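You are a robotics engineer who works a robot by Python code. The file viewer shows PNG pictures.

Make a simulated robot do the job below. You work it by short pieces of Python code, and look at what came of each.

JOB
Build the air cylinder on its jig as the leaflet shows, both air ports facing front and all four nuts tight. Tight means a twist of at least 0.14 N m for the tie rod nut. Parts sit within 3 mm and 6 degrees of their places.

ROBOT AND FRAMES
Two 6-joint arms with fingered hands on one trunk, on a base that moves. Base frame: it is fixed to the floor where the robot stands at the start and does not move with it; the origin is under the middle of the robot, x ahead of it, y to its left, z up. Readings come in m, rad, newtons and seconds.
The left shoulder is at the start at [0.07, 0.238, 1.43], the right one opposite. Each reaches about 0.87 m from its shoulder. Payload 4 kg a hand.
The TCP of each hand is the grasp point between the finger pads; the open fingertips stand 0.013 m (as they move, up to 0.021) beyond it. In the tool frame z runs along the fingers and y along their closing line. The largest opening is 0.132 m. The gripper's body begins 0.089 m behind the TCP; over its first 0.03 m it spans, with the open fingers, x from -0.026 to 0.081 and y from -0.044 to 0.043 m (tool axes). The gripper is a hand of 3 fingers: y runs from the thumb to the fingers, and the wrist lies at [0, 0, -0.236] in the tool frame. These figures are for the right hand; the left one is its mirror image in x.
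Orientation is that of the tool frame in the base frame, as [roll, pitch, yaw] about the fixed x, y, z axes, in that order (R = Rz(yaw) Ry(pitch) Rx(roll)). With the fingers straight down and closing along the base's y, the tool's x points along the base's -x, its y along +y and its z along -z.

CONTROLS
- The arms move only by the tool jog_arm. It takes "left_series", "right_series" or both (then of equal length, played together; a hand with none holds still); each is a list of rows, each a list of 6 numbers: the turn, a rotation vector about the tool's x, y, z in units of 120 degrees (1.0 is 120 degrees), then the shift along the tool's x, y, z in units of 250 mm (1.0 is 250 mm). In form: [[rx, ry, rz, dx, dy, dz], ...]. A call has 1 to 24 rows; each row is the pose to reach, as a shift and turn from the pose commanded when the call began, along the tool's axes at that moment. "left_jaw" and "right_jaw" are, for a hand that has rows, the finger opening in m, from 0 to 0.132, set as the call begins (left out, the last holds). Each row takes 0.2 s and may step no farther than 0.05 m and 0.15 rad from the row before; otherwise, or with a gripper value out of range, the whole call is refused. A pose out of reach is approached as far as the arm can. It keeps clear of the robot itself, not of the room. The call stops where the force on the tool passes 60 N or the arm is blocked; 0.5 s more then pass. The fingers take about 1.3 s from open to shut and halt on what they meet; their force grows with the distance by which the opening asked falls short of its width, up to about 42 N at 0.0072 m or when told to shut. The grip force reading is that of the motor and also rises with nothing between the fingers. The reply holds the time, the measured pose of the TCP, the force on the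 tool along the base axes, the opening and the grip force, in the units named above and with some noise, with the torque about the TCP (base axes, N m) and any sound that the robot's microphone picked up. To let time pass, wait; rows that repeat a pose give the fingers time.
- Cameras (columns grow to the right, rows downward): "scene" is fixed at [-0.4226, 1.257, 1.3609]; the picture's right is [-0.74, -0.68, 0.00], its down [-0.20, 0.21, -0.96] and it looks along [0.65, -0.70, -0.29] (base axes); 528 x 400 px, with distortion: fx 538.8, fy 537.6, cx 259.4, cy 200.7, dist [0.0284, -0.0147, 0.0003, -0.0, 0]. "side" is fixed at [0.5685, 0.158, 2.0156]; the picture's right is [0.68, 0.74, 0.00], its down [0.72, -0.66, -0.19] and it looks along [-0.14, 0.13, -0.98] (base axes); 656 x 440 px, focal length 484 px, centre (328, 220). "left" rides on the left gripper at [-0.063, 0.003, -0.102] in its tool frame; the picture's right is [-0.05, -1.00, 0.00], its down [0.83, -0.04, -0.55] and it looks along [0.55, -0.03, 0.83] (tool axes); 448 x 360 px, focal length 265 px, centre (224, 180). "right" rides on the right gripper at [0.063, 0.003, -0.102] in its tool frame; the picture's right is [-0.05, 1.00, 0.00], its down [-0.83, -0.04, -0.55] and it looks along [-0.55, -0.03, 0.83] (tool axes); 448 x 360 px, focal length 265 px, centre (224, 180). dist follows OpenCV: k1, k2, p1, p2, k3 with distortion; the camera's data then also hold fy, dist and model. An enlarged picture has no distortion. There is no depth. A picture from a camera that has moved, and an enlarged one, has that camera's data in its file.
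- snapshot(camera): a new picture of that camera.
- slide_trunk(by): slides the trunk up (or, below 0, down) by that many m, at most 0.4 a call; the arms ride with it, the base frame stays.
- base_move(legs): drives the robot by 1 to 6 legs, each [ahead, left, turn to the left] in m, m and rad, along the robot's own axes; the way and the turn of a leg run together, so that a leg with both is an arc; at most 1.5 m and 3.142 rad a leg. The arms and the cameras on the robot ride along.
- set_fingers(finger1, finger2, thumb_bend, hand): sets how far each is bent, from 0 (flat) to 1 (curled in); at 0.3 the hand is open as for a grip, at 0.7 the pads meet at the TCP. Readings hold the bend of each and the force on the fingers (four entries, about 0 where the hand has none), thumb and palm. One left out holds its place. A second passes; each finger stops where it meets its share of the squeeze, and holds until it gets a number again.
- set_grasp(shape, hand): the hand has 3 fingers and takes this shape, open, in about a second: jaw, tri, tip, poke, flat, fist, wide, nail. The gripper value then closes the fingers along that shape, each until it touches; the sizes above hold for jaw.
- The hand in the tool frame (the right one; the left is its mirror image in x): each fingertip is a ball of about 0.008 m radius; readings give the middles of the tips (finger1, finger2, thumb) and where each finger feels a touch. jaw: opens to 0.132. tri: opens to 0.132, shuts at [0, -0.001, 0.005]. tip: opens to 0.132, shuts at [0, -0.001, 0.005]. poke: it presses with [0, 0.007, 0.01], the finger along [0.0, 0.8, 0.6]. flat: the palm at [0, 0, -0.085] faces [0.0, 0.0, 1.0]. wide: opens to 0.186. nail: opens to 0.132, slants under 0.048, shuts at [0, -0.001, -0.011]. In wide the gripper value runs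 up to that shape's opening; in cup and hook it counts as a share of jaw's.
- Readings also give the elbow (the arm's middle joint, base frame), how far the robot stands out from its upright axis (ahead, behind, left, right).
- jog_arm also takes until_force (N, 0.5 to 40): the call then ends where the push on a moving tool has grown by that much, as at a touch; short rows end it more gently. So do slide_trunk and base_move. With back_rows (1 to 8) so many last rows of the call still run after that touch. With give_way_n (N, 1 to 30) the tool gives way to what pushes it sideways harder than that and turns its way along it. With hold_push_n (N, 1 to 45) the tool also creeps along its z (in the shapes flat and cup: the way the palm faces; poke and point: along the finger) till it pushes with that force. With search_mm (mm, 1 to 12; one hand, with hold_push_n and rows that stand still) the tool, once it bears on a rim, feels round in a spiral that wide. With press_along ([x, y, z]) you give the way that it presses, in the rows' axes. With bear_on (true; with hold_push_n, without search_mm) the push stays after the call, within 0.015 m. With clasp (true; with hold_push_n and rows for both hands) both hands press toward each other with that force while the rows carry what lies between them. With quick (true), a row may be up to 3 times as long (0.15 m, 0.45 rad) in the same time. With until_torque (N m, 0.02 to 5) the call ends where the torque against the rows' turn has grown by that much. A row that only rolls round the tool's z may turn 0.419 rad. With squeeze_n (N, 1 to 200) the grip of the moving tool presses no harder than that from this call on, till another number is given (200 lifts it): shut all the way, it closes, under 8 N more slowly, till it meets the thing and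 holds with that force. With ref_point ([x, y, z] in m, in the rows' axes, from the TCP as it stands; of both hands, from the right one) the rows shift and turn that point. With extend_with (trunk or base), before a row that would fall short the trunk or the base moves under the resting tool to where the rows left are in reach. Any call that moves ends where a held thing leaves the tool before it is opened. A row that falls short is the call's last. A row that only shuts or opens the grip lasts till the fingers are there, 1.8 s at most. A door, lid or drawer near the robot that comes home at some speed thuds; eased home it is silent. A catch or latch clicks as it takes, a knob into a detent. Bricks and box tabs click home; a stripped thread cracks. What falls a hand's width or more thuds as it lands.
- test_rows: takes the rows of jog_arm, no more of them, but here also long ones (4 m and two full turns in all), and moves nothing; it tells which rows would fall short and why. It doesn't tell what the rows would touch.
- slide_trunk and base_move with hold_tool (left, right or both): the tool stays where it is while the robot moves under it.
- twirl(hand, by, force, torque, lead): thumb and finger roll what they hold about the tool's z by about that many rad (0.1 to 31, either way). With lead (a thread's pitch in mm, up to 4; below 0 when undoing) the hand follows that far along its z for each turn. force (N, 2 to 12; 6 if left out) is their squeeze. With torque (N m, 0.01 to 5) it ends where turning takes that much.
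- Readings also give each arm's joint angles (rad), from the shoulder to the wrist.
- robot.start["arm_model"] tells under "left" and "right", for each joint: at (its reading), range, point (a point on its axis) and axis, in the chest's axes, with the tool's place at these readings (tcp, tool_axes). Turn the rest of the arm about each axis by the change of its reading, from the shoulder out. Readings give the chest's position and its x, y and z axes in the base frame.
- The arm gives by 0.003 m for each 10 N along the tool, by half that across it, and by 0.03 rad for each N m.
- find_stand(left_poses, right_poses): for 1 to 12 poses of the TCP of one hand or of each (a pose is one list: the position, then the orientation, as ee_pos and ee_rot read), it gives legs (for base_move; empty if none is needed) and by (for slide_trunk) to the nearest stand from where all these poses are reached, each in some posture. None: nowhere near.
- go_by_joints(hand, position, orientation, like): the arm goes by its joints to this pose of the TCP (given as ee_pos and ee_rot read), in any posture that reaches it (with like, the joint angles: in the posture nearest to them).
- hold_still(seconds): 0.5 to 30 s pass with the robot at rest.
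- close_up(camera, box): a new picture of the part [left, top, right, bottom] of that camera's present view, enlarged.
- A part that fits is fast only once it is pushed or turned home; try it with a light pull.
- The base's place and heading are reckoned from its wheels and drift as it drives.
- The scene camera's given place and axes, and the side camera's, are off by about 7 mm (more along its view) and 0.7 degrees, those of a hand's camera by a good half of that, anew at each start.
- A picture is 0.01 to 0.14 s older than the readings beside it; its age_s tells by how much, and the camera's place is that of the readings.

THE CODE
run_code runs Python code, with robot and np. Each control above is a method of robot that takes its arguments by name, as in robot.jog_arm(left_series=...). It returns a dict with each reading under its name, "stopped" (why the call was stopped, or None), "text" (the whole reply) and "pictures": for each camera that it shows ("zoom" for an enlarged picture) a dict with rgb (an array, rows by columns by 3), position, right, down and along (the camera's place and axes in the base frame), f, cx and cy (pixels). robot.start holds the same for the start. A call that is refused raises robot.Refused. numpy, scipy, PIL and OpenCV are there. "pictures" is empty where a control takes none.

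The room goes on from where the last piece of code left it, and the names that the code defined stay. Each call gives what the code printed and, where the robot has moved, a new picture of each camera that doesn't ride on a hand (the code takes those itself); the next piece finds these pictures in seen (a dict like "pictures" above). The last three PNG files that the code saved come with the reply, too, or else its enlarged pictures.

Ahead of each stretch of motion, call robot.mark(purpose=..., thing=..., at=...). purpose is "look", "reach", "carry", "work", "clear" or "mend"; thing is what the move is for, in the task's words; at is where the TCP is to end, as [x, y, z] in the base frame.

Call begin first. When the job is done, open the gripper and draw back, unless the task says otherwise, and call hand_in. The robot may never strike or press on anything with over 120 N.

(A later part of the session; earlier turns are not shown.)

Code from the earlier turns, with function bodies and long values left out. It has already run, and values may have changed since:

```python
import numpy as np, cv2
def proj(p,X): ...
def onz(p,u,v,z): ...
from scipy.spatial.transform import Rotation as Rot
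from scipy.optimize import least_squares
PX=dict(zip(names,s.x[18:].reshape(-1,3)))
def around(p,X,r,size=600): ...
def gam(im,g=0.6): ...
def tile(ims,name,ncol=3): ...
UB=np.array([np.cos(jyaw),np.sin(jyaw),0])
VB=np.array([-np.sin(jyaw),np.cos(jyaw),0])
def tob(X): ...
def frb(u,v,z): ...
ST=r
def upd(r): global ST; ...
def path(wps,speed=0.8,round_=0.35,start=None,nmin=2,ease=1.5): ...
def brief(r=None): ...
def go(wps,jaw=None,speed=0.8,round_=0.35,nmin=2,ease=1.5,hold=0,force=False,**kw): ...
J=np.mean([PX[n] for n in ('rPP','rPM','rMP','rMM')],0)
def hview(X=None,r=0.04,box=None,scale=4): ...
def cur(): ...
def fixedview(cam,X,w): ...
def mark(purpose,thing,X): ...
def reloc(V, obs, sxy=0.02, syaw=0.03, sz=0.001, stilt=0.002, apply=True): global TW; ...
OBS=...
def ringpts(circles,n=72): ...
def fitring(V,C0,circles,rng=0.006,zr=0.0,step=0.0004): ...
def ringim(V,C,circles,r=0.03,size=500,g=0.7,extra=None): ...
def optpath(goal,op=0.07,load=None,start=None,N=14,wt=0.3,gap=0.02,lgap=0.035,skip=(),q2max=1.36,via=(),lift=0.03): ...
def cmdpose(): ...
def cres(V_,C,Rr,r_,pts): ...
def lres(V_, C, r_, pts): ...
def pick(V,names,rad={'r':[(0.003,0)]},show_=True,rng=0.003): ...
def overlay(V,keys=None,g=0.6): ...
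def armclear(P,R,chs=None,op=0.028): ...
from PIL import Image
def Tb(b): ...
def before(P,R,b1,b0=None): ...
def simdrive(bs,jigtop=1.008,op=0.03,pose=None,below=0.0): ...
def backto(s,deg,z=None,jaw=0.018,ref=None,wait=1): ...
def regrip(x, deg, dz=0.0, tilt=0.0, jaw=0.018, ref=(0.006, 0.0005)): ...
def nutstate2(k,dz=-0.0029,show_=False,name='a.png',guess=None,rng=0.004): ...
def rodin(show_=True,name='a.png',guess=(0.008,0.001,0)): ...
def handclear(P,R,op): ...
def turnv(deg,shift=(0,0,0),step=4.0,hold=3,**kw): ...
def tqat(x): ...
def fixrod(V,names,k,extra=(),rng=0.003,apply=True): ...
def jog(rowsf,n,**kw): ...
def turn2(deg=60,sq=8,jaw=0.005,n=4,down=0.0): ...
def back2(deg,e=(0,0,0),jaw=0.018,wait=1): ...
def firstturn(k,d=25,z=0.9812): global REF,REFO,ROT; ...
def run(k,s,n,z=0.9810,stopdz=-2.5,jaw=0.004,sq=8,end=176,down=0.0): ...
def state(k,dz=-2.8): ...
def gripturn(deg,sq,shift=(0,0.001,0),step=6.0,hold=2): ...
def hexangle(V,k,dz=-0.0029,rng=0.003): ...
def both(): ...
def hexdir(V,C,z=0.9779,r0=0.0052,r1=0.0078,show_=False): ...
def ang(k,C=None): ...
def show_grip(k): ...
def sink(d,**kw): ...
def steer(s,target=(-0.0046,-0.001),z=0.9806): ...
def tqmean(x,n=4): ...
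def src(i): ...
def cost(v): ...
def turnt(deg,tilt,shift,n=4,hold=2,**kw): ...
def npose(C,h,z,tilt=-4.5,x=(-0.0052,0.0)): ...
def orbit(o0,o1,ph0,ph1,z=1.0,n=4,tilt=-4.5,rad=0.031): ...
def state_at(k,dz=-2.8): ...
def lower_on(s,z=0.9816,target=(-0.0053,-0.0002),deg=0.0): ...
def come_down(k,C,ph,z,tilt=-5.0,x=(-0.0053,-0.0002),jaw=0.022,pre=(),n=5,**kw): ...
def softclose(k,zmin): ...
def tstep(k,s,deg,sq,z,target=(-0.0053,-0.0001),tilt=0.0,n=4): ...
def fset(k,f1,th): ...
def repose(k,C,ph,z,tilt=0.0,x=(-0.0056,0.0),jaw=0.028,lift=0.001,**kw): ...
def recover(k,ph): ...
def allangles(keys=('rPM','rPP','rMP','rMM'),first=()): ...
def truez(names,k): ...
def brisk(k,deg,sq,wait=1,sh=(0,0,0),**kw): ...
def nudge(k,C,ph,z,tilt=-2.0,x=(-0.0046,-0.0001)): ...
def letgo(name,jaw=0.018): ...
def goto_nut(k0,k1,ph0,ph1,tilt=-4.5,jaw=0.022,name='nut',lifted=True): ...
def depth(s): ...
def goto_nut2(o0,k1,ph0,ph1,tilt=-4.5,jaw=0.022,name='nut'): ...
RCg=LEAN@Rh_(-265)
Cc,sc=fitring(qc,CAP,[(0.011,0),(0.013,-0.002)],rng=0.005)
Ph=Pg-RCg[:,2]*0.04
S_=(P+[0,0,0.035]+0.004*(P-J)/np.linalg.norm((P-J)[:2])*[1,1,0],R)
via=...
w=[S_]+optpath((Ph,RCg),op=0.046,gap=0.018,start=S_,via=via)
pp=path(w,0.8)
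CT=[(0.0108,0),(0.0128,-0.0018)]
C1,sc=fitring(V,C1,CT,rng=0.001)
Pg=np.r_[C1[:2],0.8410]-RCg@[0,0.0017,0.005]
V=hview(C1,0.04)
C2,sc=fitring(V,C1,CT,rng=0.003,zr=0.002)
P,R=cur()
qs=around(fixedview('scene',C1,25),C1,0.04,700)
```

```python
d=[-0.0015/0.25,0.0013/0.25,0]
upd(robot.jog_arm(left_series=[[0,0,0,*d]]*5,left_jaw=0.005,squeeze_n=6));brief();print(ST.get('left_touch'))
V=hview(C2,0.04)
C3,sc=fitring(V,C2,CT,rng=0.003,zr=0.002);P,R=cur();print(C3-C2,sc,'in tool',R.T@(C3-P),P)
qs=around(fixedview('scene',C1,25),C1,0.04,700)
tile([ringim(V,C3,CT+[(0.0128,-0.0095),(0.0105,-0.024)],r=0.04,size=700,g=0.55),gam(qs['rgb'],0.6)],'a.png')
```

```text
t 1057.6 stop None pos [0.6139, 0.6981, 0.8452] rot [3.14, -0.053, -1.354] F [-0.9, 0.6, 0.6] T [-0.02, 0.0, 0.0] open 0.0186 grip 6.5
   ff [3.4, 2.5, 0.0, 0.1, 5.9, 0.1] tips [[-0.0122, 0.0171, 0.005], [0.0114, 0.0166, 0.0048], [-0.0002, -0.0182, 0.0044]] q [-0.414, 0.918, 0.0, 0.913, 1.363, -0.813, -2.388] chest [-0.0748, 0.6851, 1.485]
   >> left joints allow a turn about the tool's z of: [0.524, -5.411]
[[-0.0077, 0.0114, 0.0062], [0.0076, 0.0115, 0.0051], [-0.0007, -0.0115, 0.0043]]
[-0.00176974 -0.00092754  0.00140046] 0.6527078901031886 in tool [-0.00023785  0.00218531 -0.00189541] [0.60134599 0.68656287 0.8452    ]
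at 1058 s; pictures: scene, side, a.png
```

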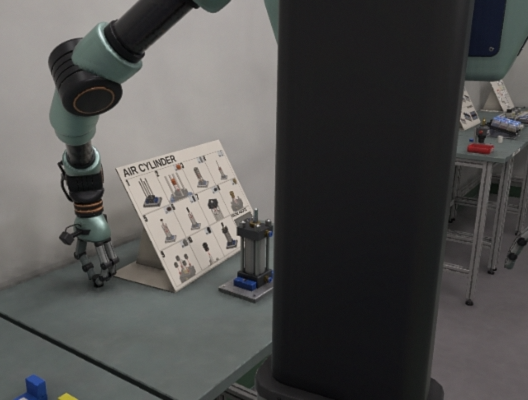

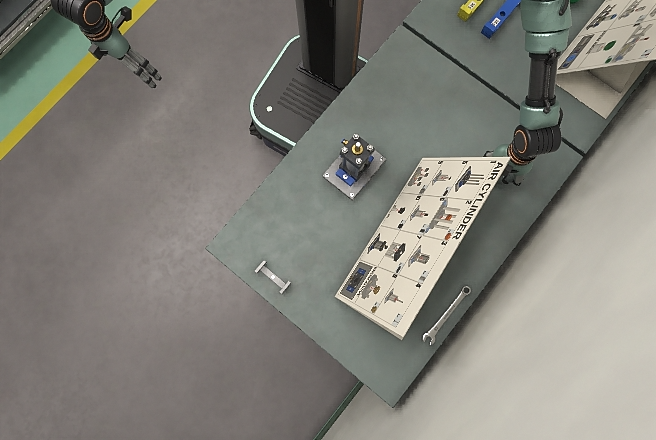

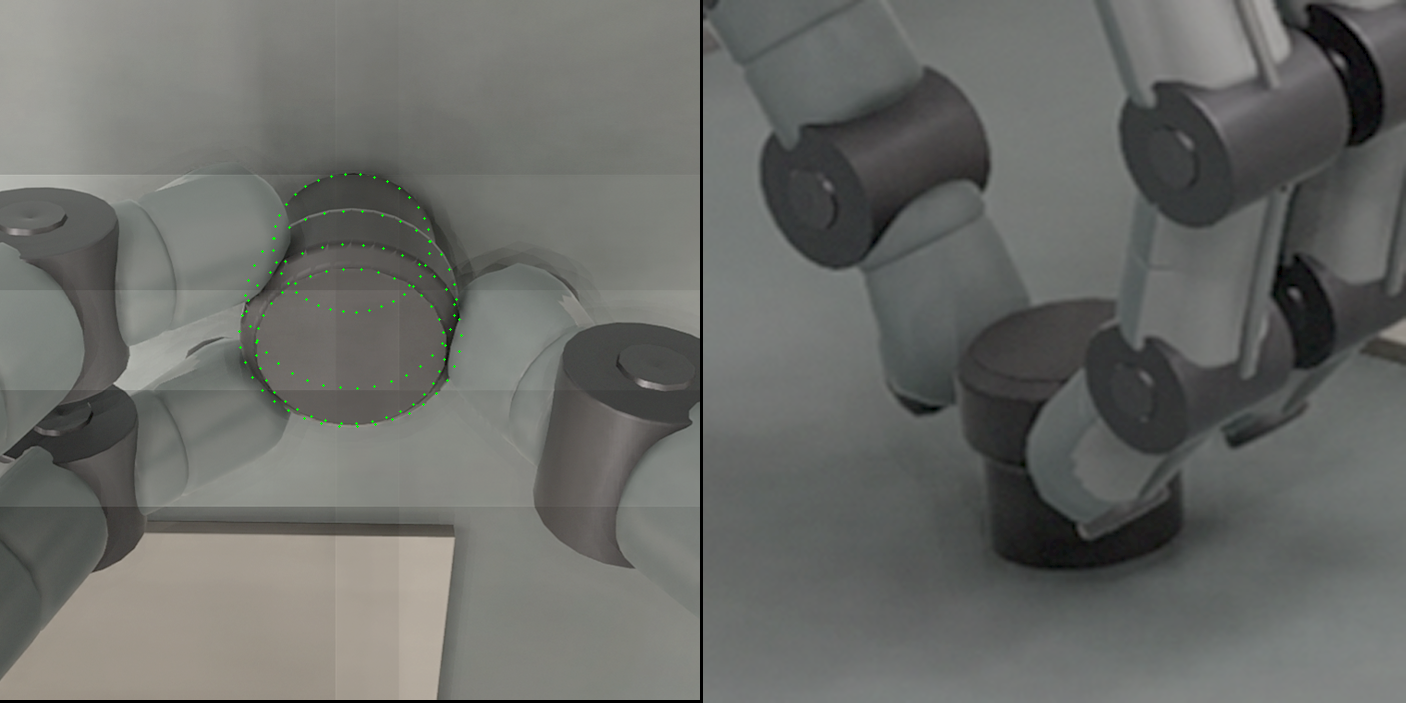

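```python
OBS.pop('cap',None)
P,R=cur();xc=R.T@(C3-P);axc=R.T@[0,0,-1.0]
xc=xc+axc*0.0007
xb=xc+axc*0.024;print('cap top',xc,'bottom',xb)
load=np.array([[*(xc+axc*0.006),0.013],[*(xc+axc*0.016),0.011]])
RT=PX['rodtop'];print(tob(RT)-tob(J))
Ph=np.r_[RT[:2],1.008+0.007]-RCg@xb
S_=(P+[0,0,0.03]+0.004*VB,RCg)
via=[frb(0.27,0.62,0.98),frb(0.18,0.49,1.05)]
w=[S_]+optpath((Ph+[0,0,0.012],RCg),op=0.02,load=load,gap=0.018,start=S_,via=via)+[(Ph,RCg)]
pp=path(w,0.65,ease=2)
print([ (armclear(*p_,op=0.02)['leafH'],armclear(*p_,op=0.02)['leafA']) for p_ in pp])
print([(tob(p_[0]+p_[1]@xb)-tob(RT)).round(3).tolist() for p_ in pp[-7:]])
```

```text
cap top [-0.00027493  0.00218419 -0.00119639] bottom [-0.00154634  0.00214602  0.02276988]
[0.         0.         0.02717855]
opt: leaf 0.024 obs [0.027 0.029 0.032 0.038 0.046 0.056 0.068 0.081 0.093 0.076 0.059 0.043 0.032 0.026 0.018 0.016] q2max 1.36 q6max 1.71 tiltmax 7.0
  uvz [[0.439, 0.606, 0.875], [0.385, 0.611, 0.88], [0.332, 0.6, 0.894], [0.285, 0.576, 0.916], [0.247, 0.545, 0.944], [0.218, 0.509, 0.975], [0.193, 0.469, 1.007], [0.169, 0.421, 1.037]]
[(0.0406, 0.0304), (0.0385, 0.0356), (0.0405, 0.0464), (0.0325, 0.063), (0.036, 0.0813), (0.0426, 0.1001), (0.0396, 0.1195), (0.0365, 0.1397), (0.0426, 0.1602), (0.0598, 0.1807), (0.0818, 0.2009), (0.1039, 0.2209), (0.1248, 0.2365), (0.1446, 0.2463), (0.1637, 0.2414), (0.1806, 0.2362), (0.1864, 0.2351), (0.1867, 0.2357)]
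[[0.057, 0.104, -0.048], [0.044, 0.083, -0.031], [0.032, 0.062, -0.015], [0.019, 0.039, -0.001], [0.008, 0.016, 0.01], [0.002, 0.003, 0.009], [0.0, 0.0, 0.007]]
at 1058 s; pictures: none, as the robot has not moved
```

```python
mark('carry','black rod cap',Ph-[0,0,0.02])
r=go(w,speed=0.65,ease=2,hold=2,squeeze_n=12);print(ST.get('left_touch'))
V=hview(box=[120,30,330,260],scale=4.5);im=overlay(V,('rMM','rMP','rPP','rPM','rodtop','A','B','C','D','E','F'))
Image.fromarray(im).save('a.png')
qs=around(fixedview('scene',RT,30),RT,0.045,900);Image.fromarray(gam(qs['rgb'],0.6)).save('b.png')
```

```text
t 1061.7 stop None pos [0.3592, 0.4544, 1.0372] rot [3.14, -0.051, -1.357] F [-0.1, -0.6, 0.6] T [0.01, -0.03, 0.03] open 0.0165 grip 11.8
   ff [6.6, 5.1, 0.1, 0.1, 11.1, 0.1] tips [[-0.0116, 0.017, 0.0067], [0.0121, 0.0159, 0.0048], [-0.0006, -0.0167, 0.0042]] q [-0.264, 0.695, 0.0, 2.138, 0.665, -1.698, -1.3] chest [-0.0764, 0.6861, 1.486]
   >> left joints allow a turn about the tool's z of: [1.571, -4.189]
[[-0.009, 0.0121, 0.0059], [0.0086, 0.0113, 0.0049], [-0.0016, -0.0101, 0.0036]]
at 1062 s; pictures: scene, side, a.png, b.png
```

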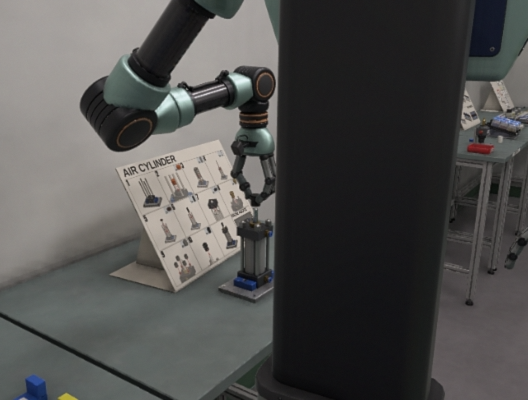

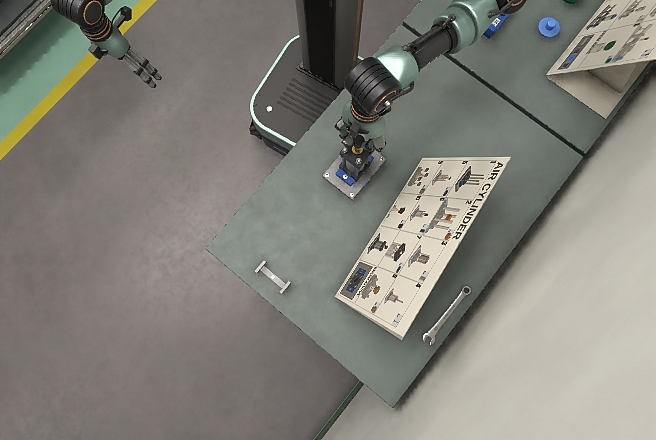

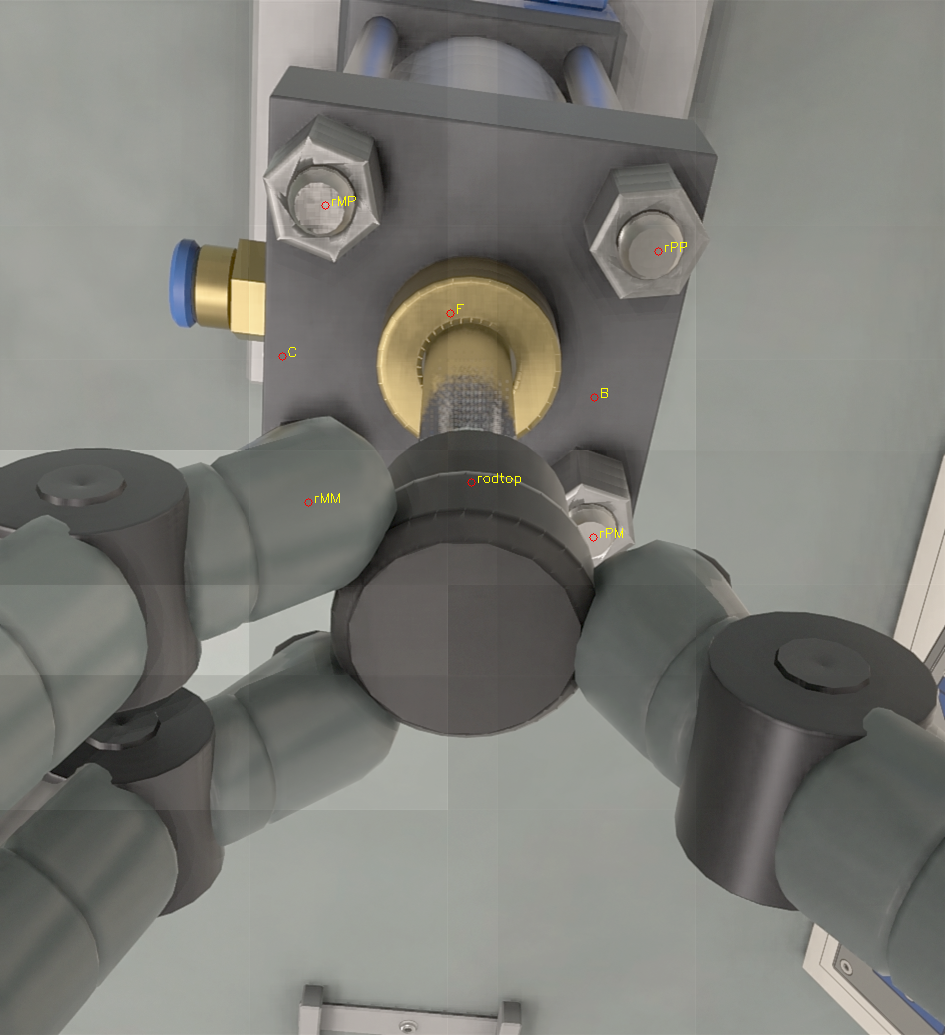

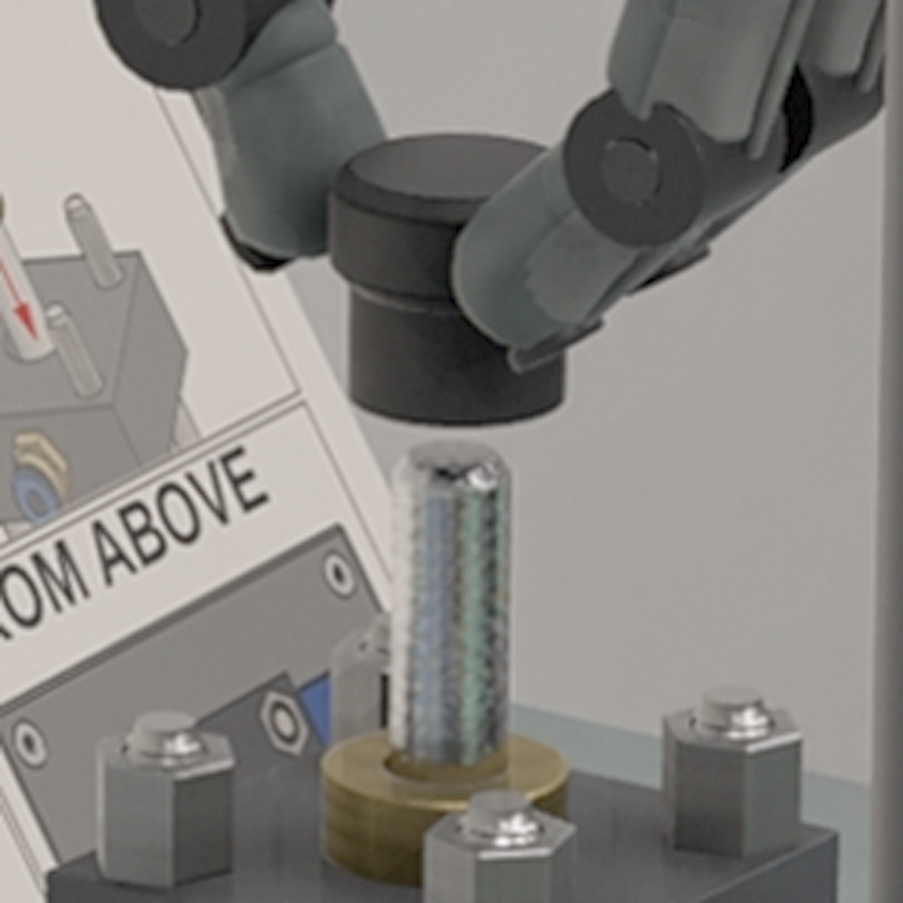

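```python
obs=pick(V,['rMP','rPP'],rng=0.002)
Vc=reloc(V,obs+[('rPM',591,538)],sxy=0.005,syaw=0.01,sz=0.001,stilt=0.004,apply=False)
P,R=cur()
def capres(v,Vc=Vc,qs=qs):
    Rr=Rot.from_rotvec([v[3]/100,v[4]/100,0]).as_matrix();T=np.r_[RT[:2],1.038]+v[:3]/1000;a=Rr[:,2]
    r1=cres(Vc,T,Rr,v[5]/1000,np.array([(349,630),(365,583),(410,553),(470,543),(530,560),(570,598),(580,640),(560,695),(510,728),(465,735),(410,722),(365,685)]))
    r2=cres(Vc,T-a*0.024,Rr,0.0105,np.array([(400,462),(430,438),(470,430),(510,439),(545,466)]))
    r3=cres(Vc,T-a*0.0097,Rr,0.0128,np.array([(402,490),(435,476),(470,472),(515,482),(550,507)]))
    r4=cres(qs,T-a*0.024,Rr,0.0105,np.array([(351,398),(380,416),(420,423),(460,425),(510,423),(550,413),(566,397)]))
    r5=cres(qs,T,Rr,v[5]/1000,np.array([(349,168),(385,142),(460,133),(520,138),(400,195),(450,199)]))
    return np.r_[r1,r2,r3,r4,r5,(v[5]-10.7)*2]
# offset of the scene picture from the rod itself
cx_rod=proj(qs,RT-[0,0,0.005]);print('rod in scene',cx_rod,'seen x 452; tie tops',[proj(qs,PX[k]).round(0).tolist() for k in ('rPP','rMP','rMM')])
```

```text
reloc [0.0008, -0.0007, -0.0001, 0.0057, -0.0002, -0.0269] sd [0.0003, 0.0003, 0.0005, 0.0039, 0.0039, 0.0039] res [[-4.2, -3.1], [2.4, 8.3], [2.2, -6.0]]
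rod in scene [454.13545412 502.29420012] seen x 452; tie tops [[167.0, 726.0], [504.0, 805.0], [734.0, 701.0]]
at 1062 s; pictures: c.png
```

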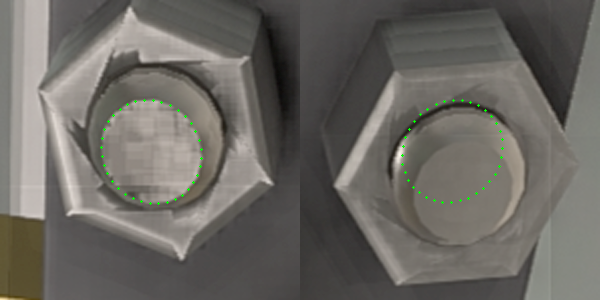

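```python
C_,sc=fitring(V,onz(V,654,254,0.981),[(0.003,0)],rng=0.0006,step=0.0002);c=proj(V,C_);print(c,sc,obs)
Vc=reloc(V,[obs[0],('rPP',c[0],c[1]),('rPM',591,539)],sxy=0.005,syaw=0.01,sz=0.001,stilt=0.004,apply=False)
qs2=dict(qs);qs2['cx']=qs['cx']-2.0;qs2['cy']=qs['cy']-1.0
s_=least_squares(lambda v:capres(v,Vc,qs2),[0,0,0,0,0,10.7]);v=s_.x;print(v.round(2),s_.fun.round(1))
Rr=Rot.from_rotvec([v[3]/100,v[4]/100,0]).as_matrix();T=np.r_[RT[:2],1.038]+v[:3]/1000;B=T-Rr[:,2]*0.024
print('top-rod uvz',((tob(T)-tob(RT))*1000).round(2),'bottom-rod',((tob(B)-tob(RT))*1000).round(2))
Cb,sc=fitring(Vc,np.r_[J[:2],0.9755],[(0.0122,0,(0,2*np.pi))],rng=0.0015);print('bush',((tob(Cb)-tob(J))*1000).round(2),sc)
s3=least_squares(lambda d:lres(Vc,RT+d[0]*UB/1000,0.006,[(421,415),(515,420)]),[0]);print('rod u',s3.x,s3.fun)
Pc,Rc_=cmdpose();print('cmd-meas uvz',((tob(Pc)-tob(P))*1000).round(1))
```

```text
[652.59548265 253.25210164] 0.6023816789348082 [('rMP', np.float64(318.70153369671505), np.float64(208.24371013927583)), ('rPP', np.float64(647.2440523689584), np.float64(233.0181999796319))]
reloc [0.0006, 0.0003, -0.0003, -0.0002, 0.0003, -0.0051] sd [0.0003, 0.0003, 0.0005, 0.0039, 0.0039, 0.0039] res [[0.6, 0.5], [0.3, -0.8], [-1.1, 0.3]]
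[ 0.31 -1.06 -0.1  -0.87 -1.53 11.02] [-0.9  2.2 -0.8 -1.4 -1.2 -0.4 -1.3  0.6  1.   0.9 -0.5 -1.2 -3.1  1.4  2.6  2.3  1.1 -1.4  1.3  2.2  0.9 -4.1  1.7 -0.3 -2.2 -2.8 -1.   1.2  4.   1.3 -1.   0.6  1.3  3.3  1.6  0.6]
top-rod uvz [ 0.16 -1.09 29.7 ] bottom-rod [ 0.49 -1.35  5.7 ]
bush [ 0.32  0.69 -5.52] 0.7678823884814125
rod u [0.20307484] [-0.76783735 -0.78136263]
cmd-meas mm [-0.3  2.9  1.7] mrad [-5.4  2.4  0. ] rms 0.79
cmd-meas uvz [0.1 2.9 1.7]
at 1062 s; pictures: scene, side
```

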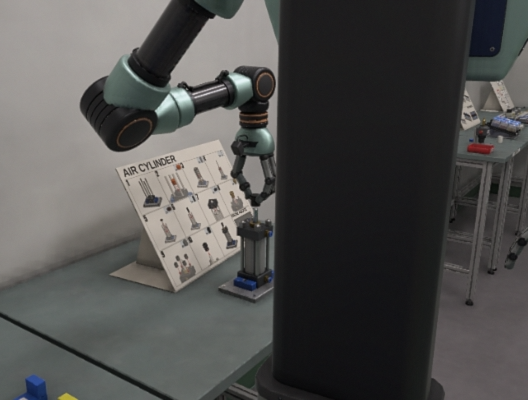

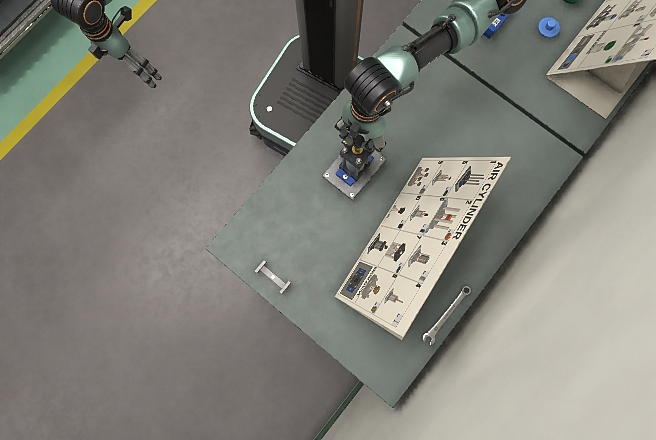

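```python
P,R=cur();d=-0.0008*UB-0.0006*VB
r=go([(P+d-[0,0,0.003],R),(P+d-[0,0,0.024],R)],speed=0.05,ease=0,round_=0.01,until_force=3)
print((tob(cur()[0])-tob(P))*1000,ST.get('left_touch'),ST.get('heard'))
def looks():
    global V,qs
    V=hview(box=[130,60,320,260],scale=4.2);qs=around(fixedview('scene',RT,30),RT-[0,0,0.005],0.045,840)
    tile([gam(V['rgb'],0.6),gam(qs['rgb'],0.6)],'a.png')
looks()
```

```text
t 1063.8 stop stopped in row 8 (left hand): the force on the tool changed by as much as was asked; the commanded pose now lies on the row's line, as far along as the tool got pos [0.3579, 0.4554, 1.0279] rot [3.14, -0.051, -1.357] F [0.1, 0.2, -1.2] T [0.01, -0.03, -0.01] open 0.0166 grip 12.2
   ff [7.7, 5.1, 0.0, 0.0, 12.6, 0.0] tips [[-0.012, 0.0157, 0.0048], [0.0121, 0.0159, 0.0048], [-0.0006, -0.0167, 0.0042]] q [-0.271, 0.663, 0.0, 2.121, 0.634, -1.688, -1.323] chest [-0.0762, 0.6858, 1.4859]
   >> left joints allow a turn about the tool's z of: [1.571, -4.189] | stopped in row 8 (left hand): the force on the tool changed by as much as was asked; the commanded pose now lies on the row's line, as far along as the tool got
[-1.1609948   1.15848655 -9.3       ] [[-0.0091, 0.0117, 0.0051], [0.0081, 0.0111, 0.0047], [-0.0003, -0.0111, 0.0041]] None
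at 1064 s; pictures: scene, side, a.png
```

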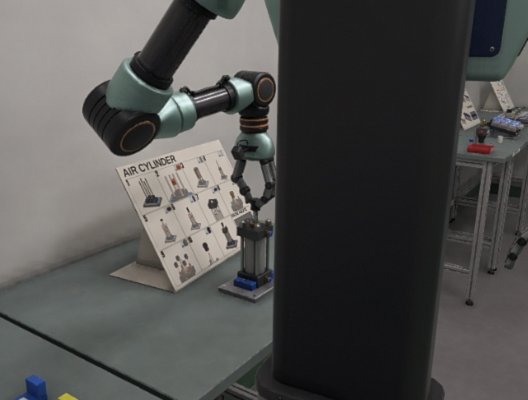

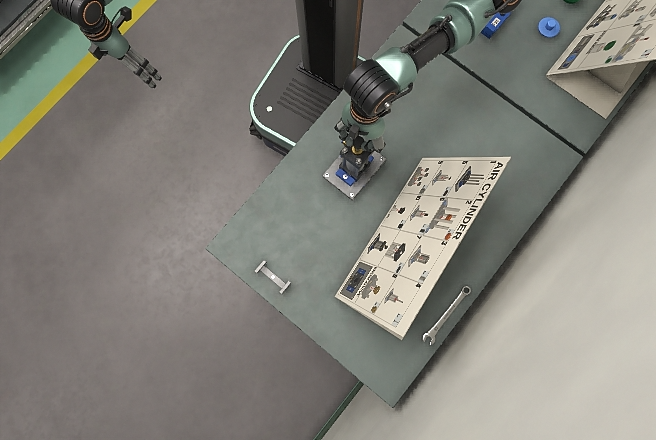

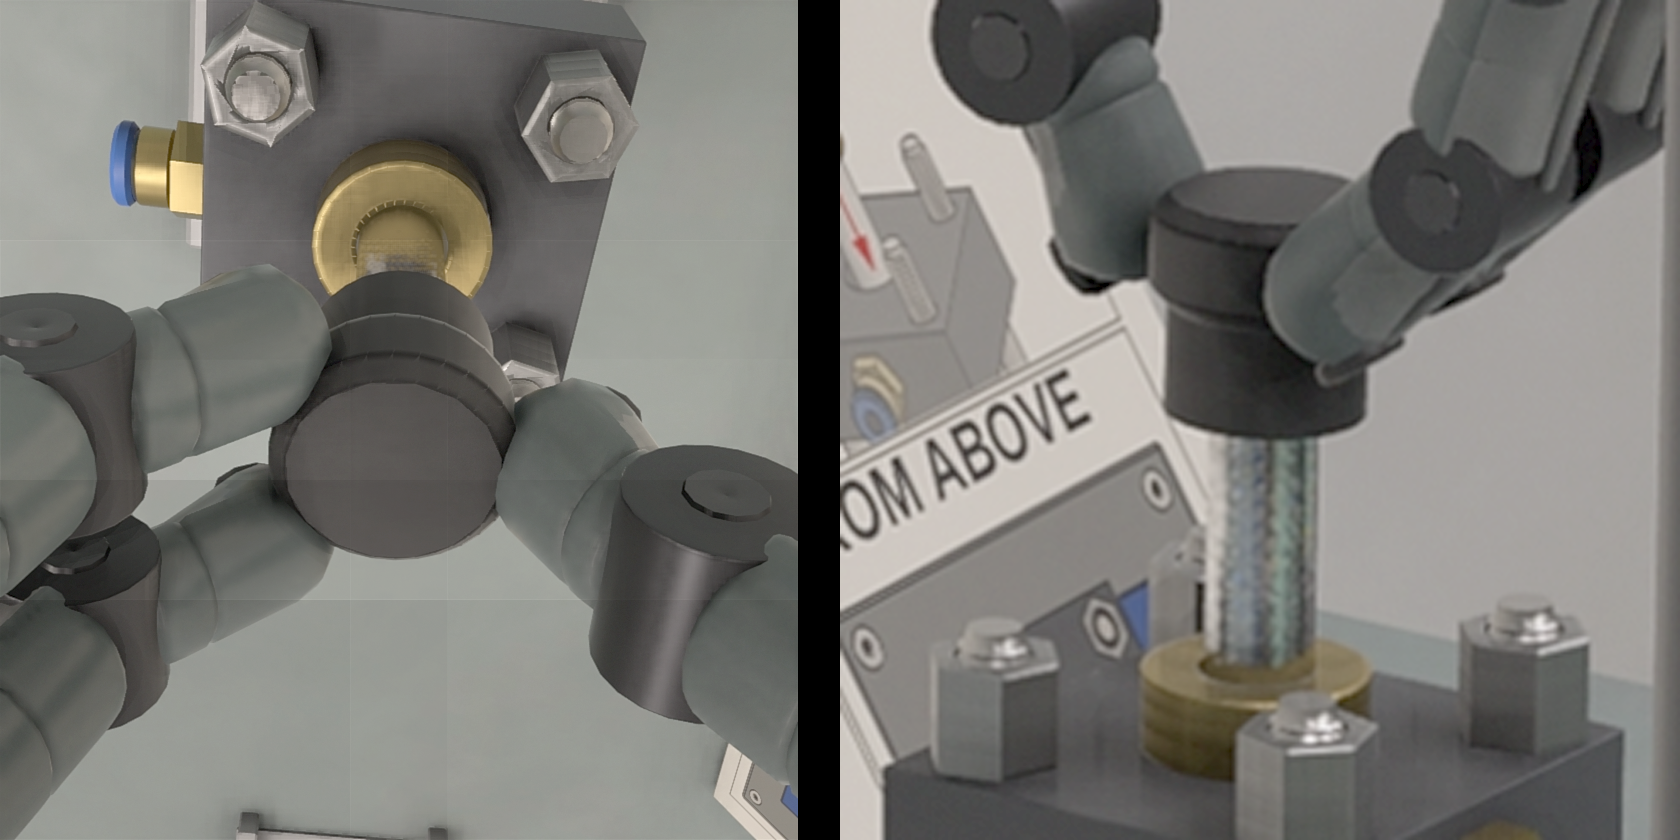

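```python
P,R=cur();mark('work','black rod cap (press home)',P-[0,0,0.008])
r=go([(P-[0,0,0.020]+0.0004*UB,R)],speed=0.03,ease=0,until_force=20,squeeze_n=26)
print((tob(cur()[0])-tob(P))*1000,ST.get('left_touch'),ST.get('heard'));print(ST['text'][-300:])
looks()
```

```text
t 1067.3 stop stopped in row 14 (left hand): the force on the tool changed by as much as was asked; the commanded pose now lies on the row's line, as far along as the tool got pos [0.3572, 0.4548, 1.0181] rot [-3.139, -0.06, -1.361] F [0.6, 0.8, 2.6] T [-0.01, 0.01, -0.02] open 0.0179 grip 26.0
   ff [14.7, 13.4, 0.1, 0.0, 26.5, 0.1] tips [[-0.012, 0.0157, 0.0048], [0.0122, 0.015, 0.0051], [-0.0006, -0.0165, 0.0029]] q [-0.276, 0.634, 0.0, 2.103, 0.6, -1.672, -1.351] chest [-0.0767, 0.6862, 1.4858]
   >> left joints allow a turn about the tool's z of: [1.571, -4.363] | heard: snap, pop | stopped in row 14 (left hand): the force on the tool changed by as much as was asked; the commanded pose now lies on the row's line, as far along as the tool got
[-0.77117787 -0.50525705 -9.8       ] [[-0.0088, 0.0123, 0.0053], [0.0082, 0.0116, 0.004], [-0.001, -0.0109, 0.0028]] snap, pop
ion: [-0.0767, 0.6862, 1.4858]
chest axes: [[0.2922, -0.9563, -0.0011], [0.9563, 0.2922, -0.0007], [0.001, -0.0009, 1.0]]
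heard: snap, pop
stopped in row 14 (left hand): the force on the tool changed by as much as was asked; the commanded pose now lies on the row's line, as far along as the tool got
at 1067 s; pictures: scene, side, a.png
```

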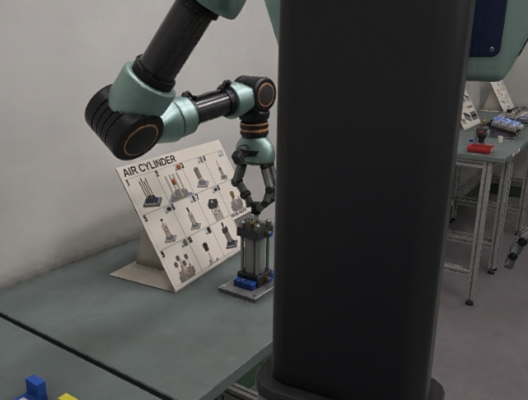

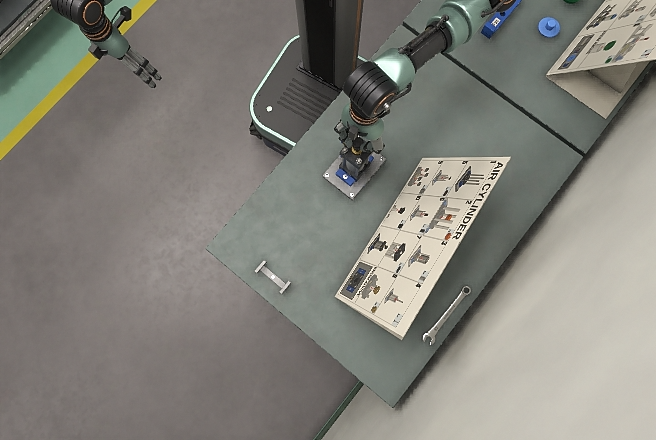

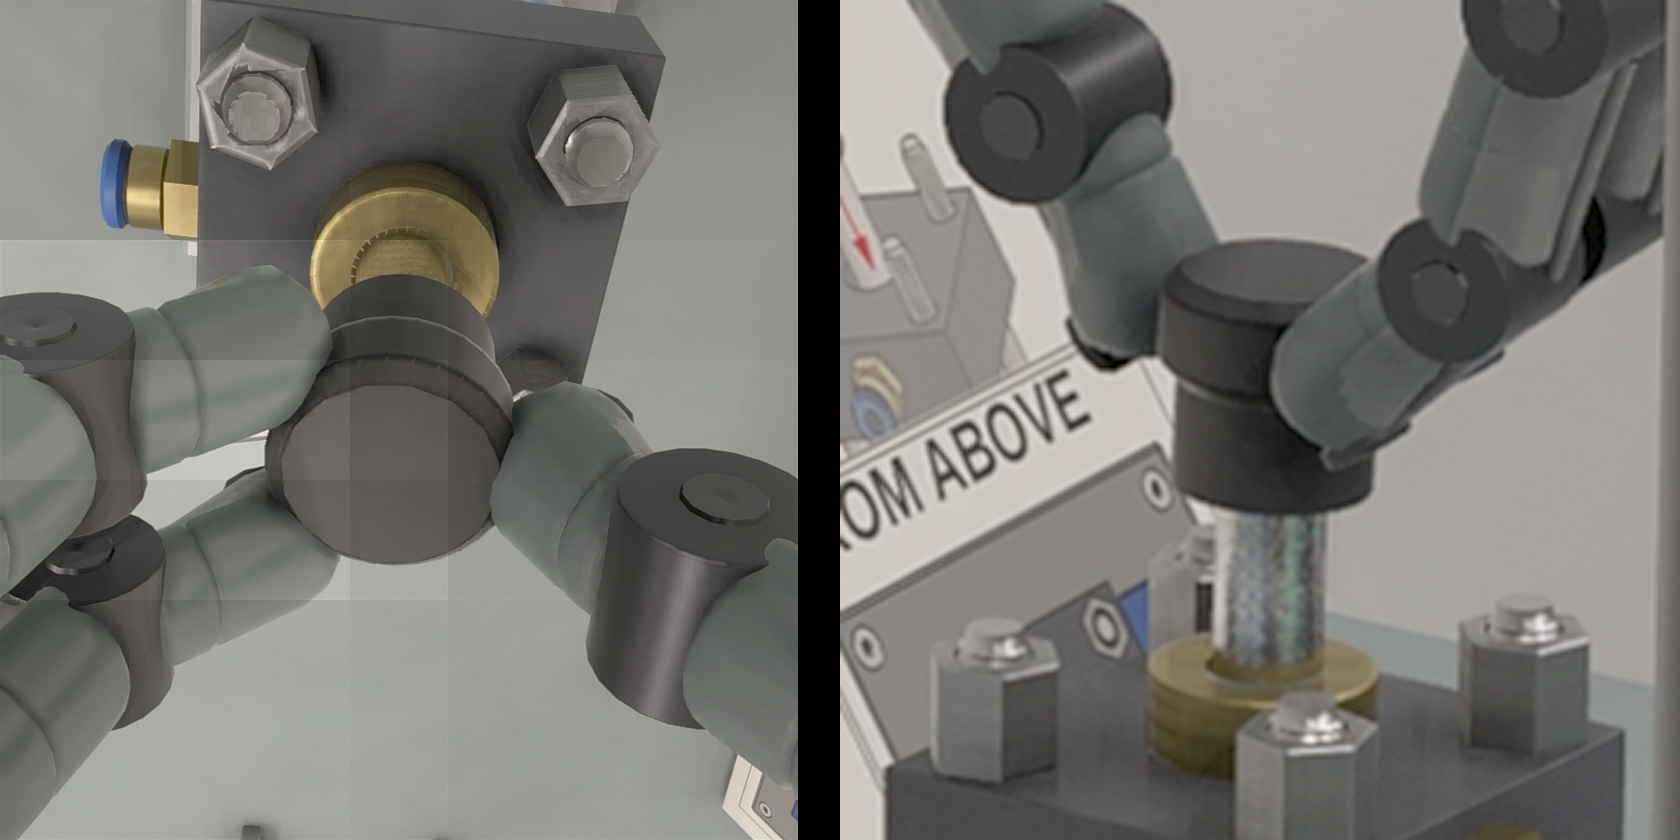

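```python
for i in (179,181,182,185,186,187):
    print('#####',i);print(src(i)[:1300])
qs=around(fixedview('scene',RT-[0,0,0.015],24),RT-[0,0,0.015],0.035,1000);Image.fromarray(gam(qs['rgb'],0.55)).save('b.png')
im=gam(qs['rgb'],0.55).copy()
X,_=ringpts([(0.0124,-0.0006),(0.0124,-0.009)],48)
for u,v in proj(qs,np.r_[J[:2],0.9755]+X): cv2.circle(im,(int(round(u)),int(round(v))),1,(0,255,0),-1)
for k in ('rMM','rMP','rPP'):
    c=proj(qs,PX[k]);cv2.circle(im,(int(c[0]),int(c[1])),3,(255,0,0),1)
Image.fromarray(im).save('b.png')
```

```text
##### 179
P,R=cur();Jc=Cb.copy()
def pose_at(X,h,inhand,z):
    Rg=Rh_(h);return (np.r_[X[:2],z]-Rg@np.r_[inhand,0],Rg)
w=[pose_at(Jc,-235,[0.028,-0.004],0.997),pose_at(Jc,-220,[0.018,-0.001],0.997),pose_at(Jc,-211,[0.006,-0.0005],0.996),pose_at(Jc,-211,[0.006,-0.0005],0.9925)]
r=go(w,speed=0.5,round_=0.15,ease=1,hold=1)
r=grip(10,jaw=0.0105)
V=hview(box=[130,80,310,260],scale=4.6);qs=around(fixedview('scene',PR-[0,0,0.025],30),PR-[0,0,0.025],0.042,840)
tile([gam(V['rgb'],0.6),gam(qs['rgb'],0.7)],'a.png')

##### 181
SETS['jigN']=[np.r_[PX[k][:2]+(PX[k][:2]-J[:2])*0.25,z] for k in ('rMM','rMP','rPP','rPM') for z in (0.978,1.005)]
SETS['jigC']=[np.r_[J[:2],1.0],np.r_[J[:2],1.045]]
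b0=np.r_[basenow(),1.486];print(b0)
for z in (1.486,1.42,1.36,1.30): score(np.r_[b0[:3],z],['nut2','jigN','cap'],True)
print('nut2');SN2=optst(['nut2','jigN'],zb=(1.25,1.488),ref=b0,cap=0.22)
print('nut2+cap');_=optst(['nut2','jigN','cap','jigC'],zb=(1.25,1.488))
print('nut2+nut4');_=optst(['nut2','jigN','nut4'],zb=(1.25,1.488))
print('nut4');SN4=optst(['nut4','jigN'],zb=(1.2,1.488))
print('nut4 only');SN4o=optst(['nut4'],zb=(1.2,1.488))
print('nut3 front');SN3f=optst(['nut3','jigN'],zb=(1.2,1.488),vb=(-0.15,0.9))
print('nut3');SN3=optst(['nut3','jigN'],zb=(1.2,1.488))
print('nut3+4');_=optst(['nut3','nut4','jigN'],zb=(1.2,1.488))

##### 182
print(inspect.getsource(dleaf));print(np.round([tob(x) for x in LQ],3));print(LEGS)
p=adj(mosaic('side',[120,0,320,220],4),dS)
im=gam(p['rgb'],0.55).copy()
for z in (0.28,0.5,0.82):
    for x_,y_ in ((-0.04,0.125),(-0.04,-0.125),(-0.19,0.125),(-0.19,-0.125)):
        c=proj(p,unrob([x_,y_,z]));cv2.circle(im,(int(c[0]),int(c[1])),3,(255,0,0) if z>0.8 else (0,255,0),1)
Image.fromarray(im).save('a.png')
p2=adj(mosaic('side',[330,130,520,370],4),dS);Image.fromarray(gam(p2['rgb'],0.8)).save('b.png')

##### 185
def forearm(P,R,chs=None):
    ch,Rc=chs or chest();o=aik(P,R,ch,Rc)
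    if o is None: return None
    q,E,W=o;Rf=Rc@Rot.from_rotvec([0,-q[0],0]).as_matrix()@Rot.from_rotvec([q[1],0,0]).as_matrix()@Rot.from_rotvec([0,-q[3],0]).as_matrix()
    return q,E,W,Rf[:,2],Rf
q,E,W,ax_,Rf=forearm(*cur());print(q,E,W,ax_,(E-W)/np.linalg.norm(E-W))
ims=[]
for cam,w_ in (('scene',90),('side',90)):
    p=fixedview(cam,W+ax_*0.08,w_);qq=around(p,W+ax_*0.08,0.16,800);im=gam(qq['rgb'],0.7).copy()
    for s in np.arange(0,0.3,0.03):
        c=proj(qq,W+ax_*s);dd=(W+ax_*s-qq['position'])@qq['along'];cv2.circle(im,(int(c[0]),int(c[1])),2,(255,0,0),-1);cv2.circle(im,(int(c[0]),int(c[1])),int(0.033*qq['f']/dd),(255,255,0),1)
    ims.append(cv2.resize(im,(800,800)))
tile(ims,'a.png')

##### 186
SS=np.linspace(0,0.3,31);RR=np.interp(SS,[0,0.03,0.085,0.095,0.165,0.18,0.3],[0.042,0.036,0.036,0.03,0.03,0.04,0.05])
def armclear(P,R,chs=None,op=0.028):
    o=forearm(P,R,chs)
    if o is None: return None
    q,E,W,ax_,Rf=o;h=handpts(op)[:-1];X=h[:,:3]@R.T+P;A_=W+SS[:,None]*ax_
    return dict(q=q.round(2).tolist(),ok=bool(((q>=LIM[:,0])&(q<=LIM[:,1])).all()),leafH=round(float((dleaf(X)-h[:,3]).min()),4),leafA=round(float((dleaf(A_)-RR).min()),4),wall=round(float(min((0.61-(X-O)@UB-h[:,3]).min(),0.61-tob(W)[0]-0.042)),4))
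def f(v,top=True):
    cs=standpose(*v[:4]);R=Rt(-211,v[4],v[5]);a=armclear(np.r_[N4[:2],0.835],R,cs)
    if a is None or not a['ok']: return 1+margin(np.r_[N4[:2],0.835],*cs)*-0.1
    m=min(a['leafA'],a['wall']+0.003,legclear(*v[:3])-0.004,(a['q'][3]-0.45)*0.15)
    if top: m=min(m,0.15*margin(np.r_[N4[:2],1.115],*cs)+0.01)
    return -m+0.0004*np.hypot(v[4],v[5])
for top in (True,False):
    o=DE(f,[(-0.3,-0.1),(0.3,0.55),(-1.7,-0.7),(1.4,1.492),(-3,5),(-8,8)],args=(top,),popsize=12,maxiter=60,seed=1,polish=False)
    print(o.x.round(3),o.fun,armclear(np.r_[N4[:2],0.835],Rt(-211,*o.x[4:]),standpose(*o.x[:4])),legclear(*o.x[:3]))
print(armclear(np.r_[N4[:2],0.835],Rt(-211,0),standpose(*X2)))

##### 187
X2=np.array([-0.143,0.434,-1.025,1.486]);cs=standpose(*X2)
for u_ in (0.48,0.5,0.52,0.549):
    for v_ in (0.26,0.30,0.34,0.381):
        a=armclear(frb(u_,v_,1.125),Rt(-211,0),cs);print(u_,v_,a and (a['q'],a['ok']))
at 1067 s; pictures: b.png
```

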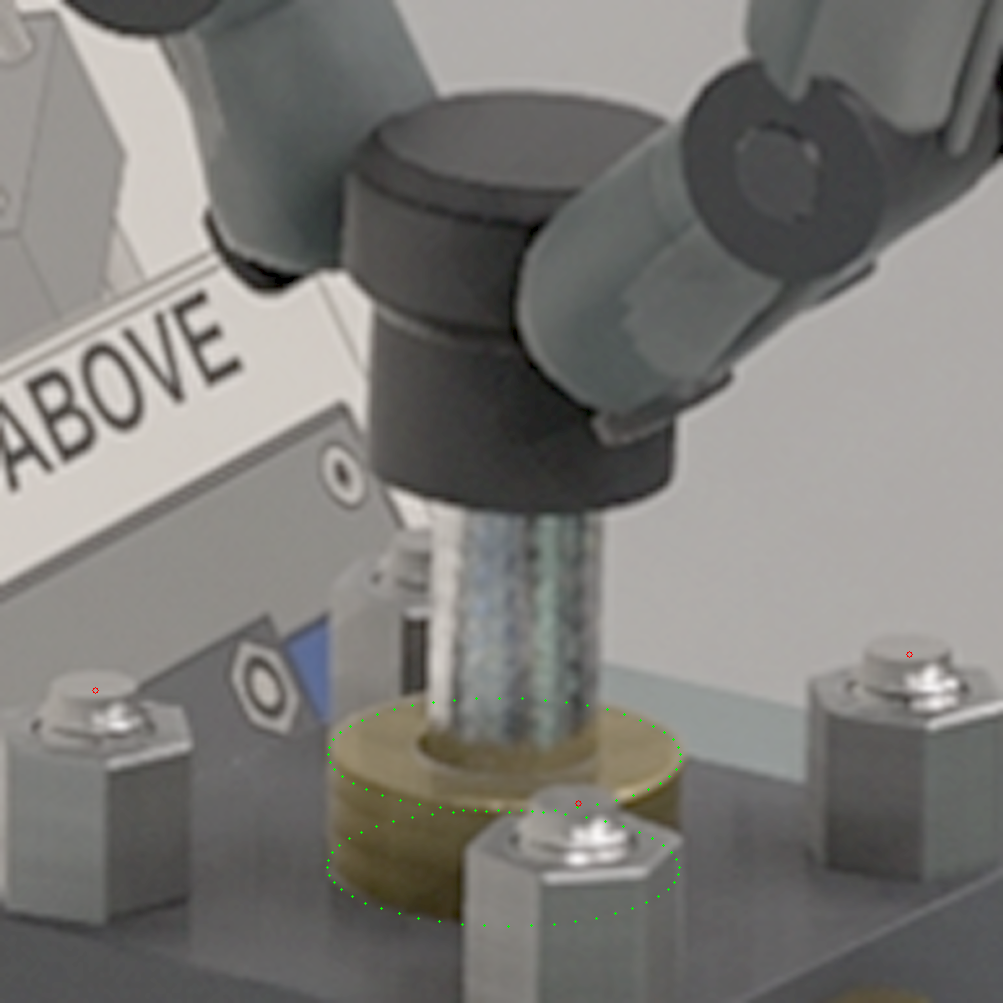

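```python
q_before=qs
P,R=cur();mark('work','black rod cap (light pull to check it)',P+[0,0,0.004])
Pc,Rc_=cmdpose()
r=go([(P+[0,0,0.0075],R)],speed=0.03,ease=0,until_force=6.5,squeeze_n=12,hold=2)
print((tob(cur()[0])-tob(P))*1000,ST.get('left_touch'),ST.get('heard'),ST.get('left_mean force'))
qs=around(fixedview('scene',RT-[0,0,0.015],24),RT-[0,0,0.015],0.035,1000)
tile([gam(q_before['rgb'],0.55)[:,200:850],gam(qs['rgb'],0.55)[:,200:850]],'a.png')
```

```text
cmd-meas mm [ 1.4  1.4 -2.1] mrad [2.5 9.1 3.8] rms 0.79
t 1069.0 stop stopped in row 6 (left hand): the force on the tool changed by as much as was asked; the commanded pose now lies on the row's line, as far along as the tool got pos [0.36, 0.4558, 1.0201] rot [3.132, -0.056, -1.361] F [0.4, -0.6, -3.0] T [-0.01, 0.01, 0.01] open 0.0163 grip 12.5
   ff [7.5, 5.9, 0.0, 0.0, 11.1, 0.0] tips [[-0.012, 0.0165, 0.006], [0.0122, 0.015, 0.0051], [0.0004, -0.0169, 0.0043]] q [-0.279, 0.663, 0.0, 2.103, 0.637, -1.66, -1.337] chest [-0.0765, 0.6856, 1.486]
   >> left joints allow a turn about the tool's z of: [1.571, -4.189] | stopped in row 6 (left hand): the force on the tool changed by as much as was asked; the commanded pose now lies on the row's line, as far along as the tool got
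[2.90513796 0.63259263 2.        ] [[-0.0089, 0.0119, 0.0071], [0.0083, 0.0116, 0.005], [-0.0008, -0.0112, 0.0044]] None None
at 1069 s; pictures: scene, side, a.png
```

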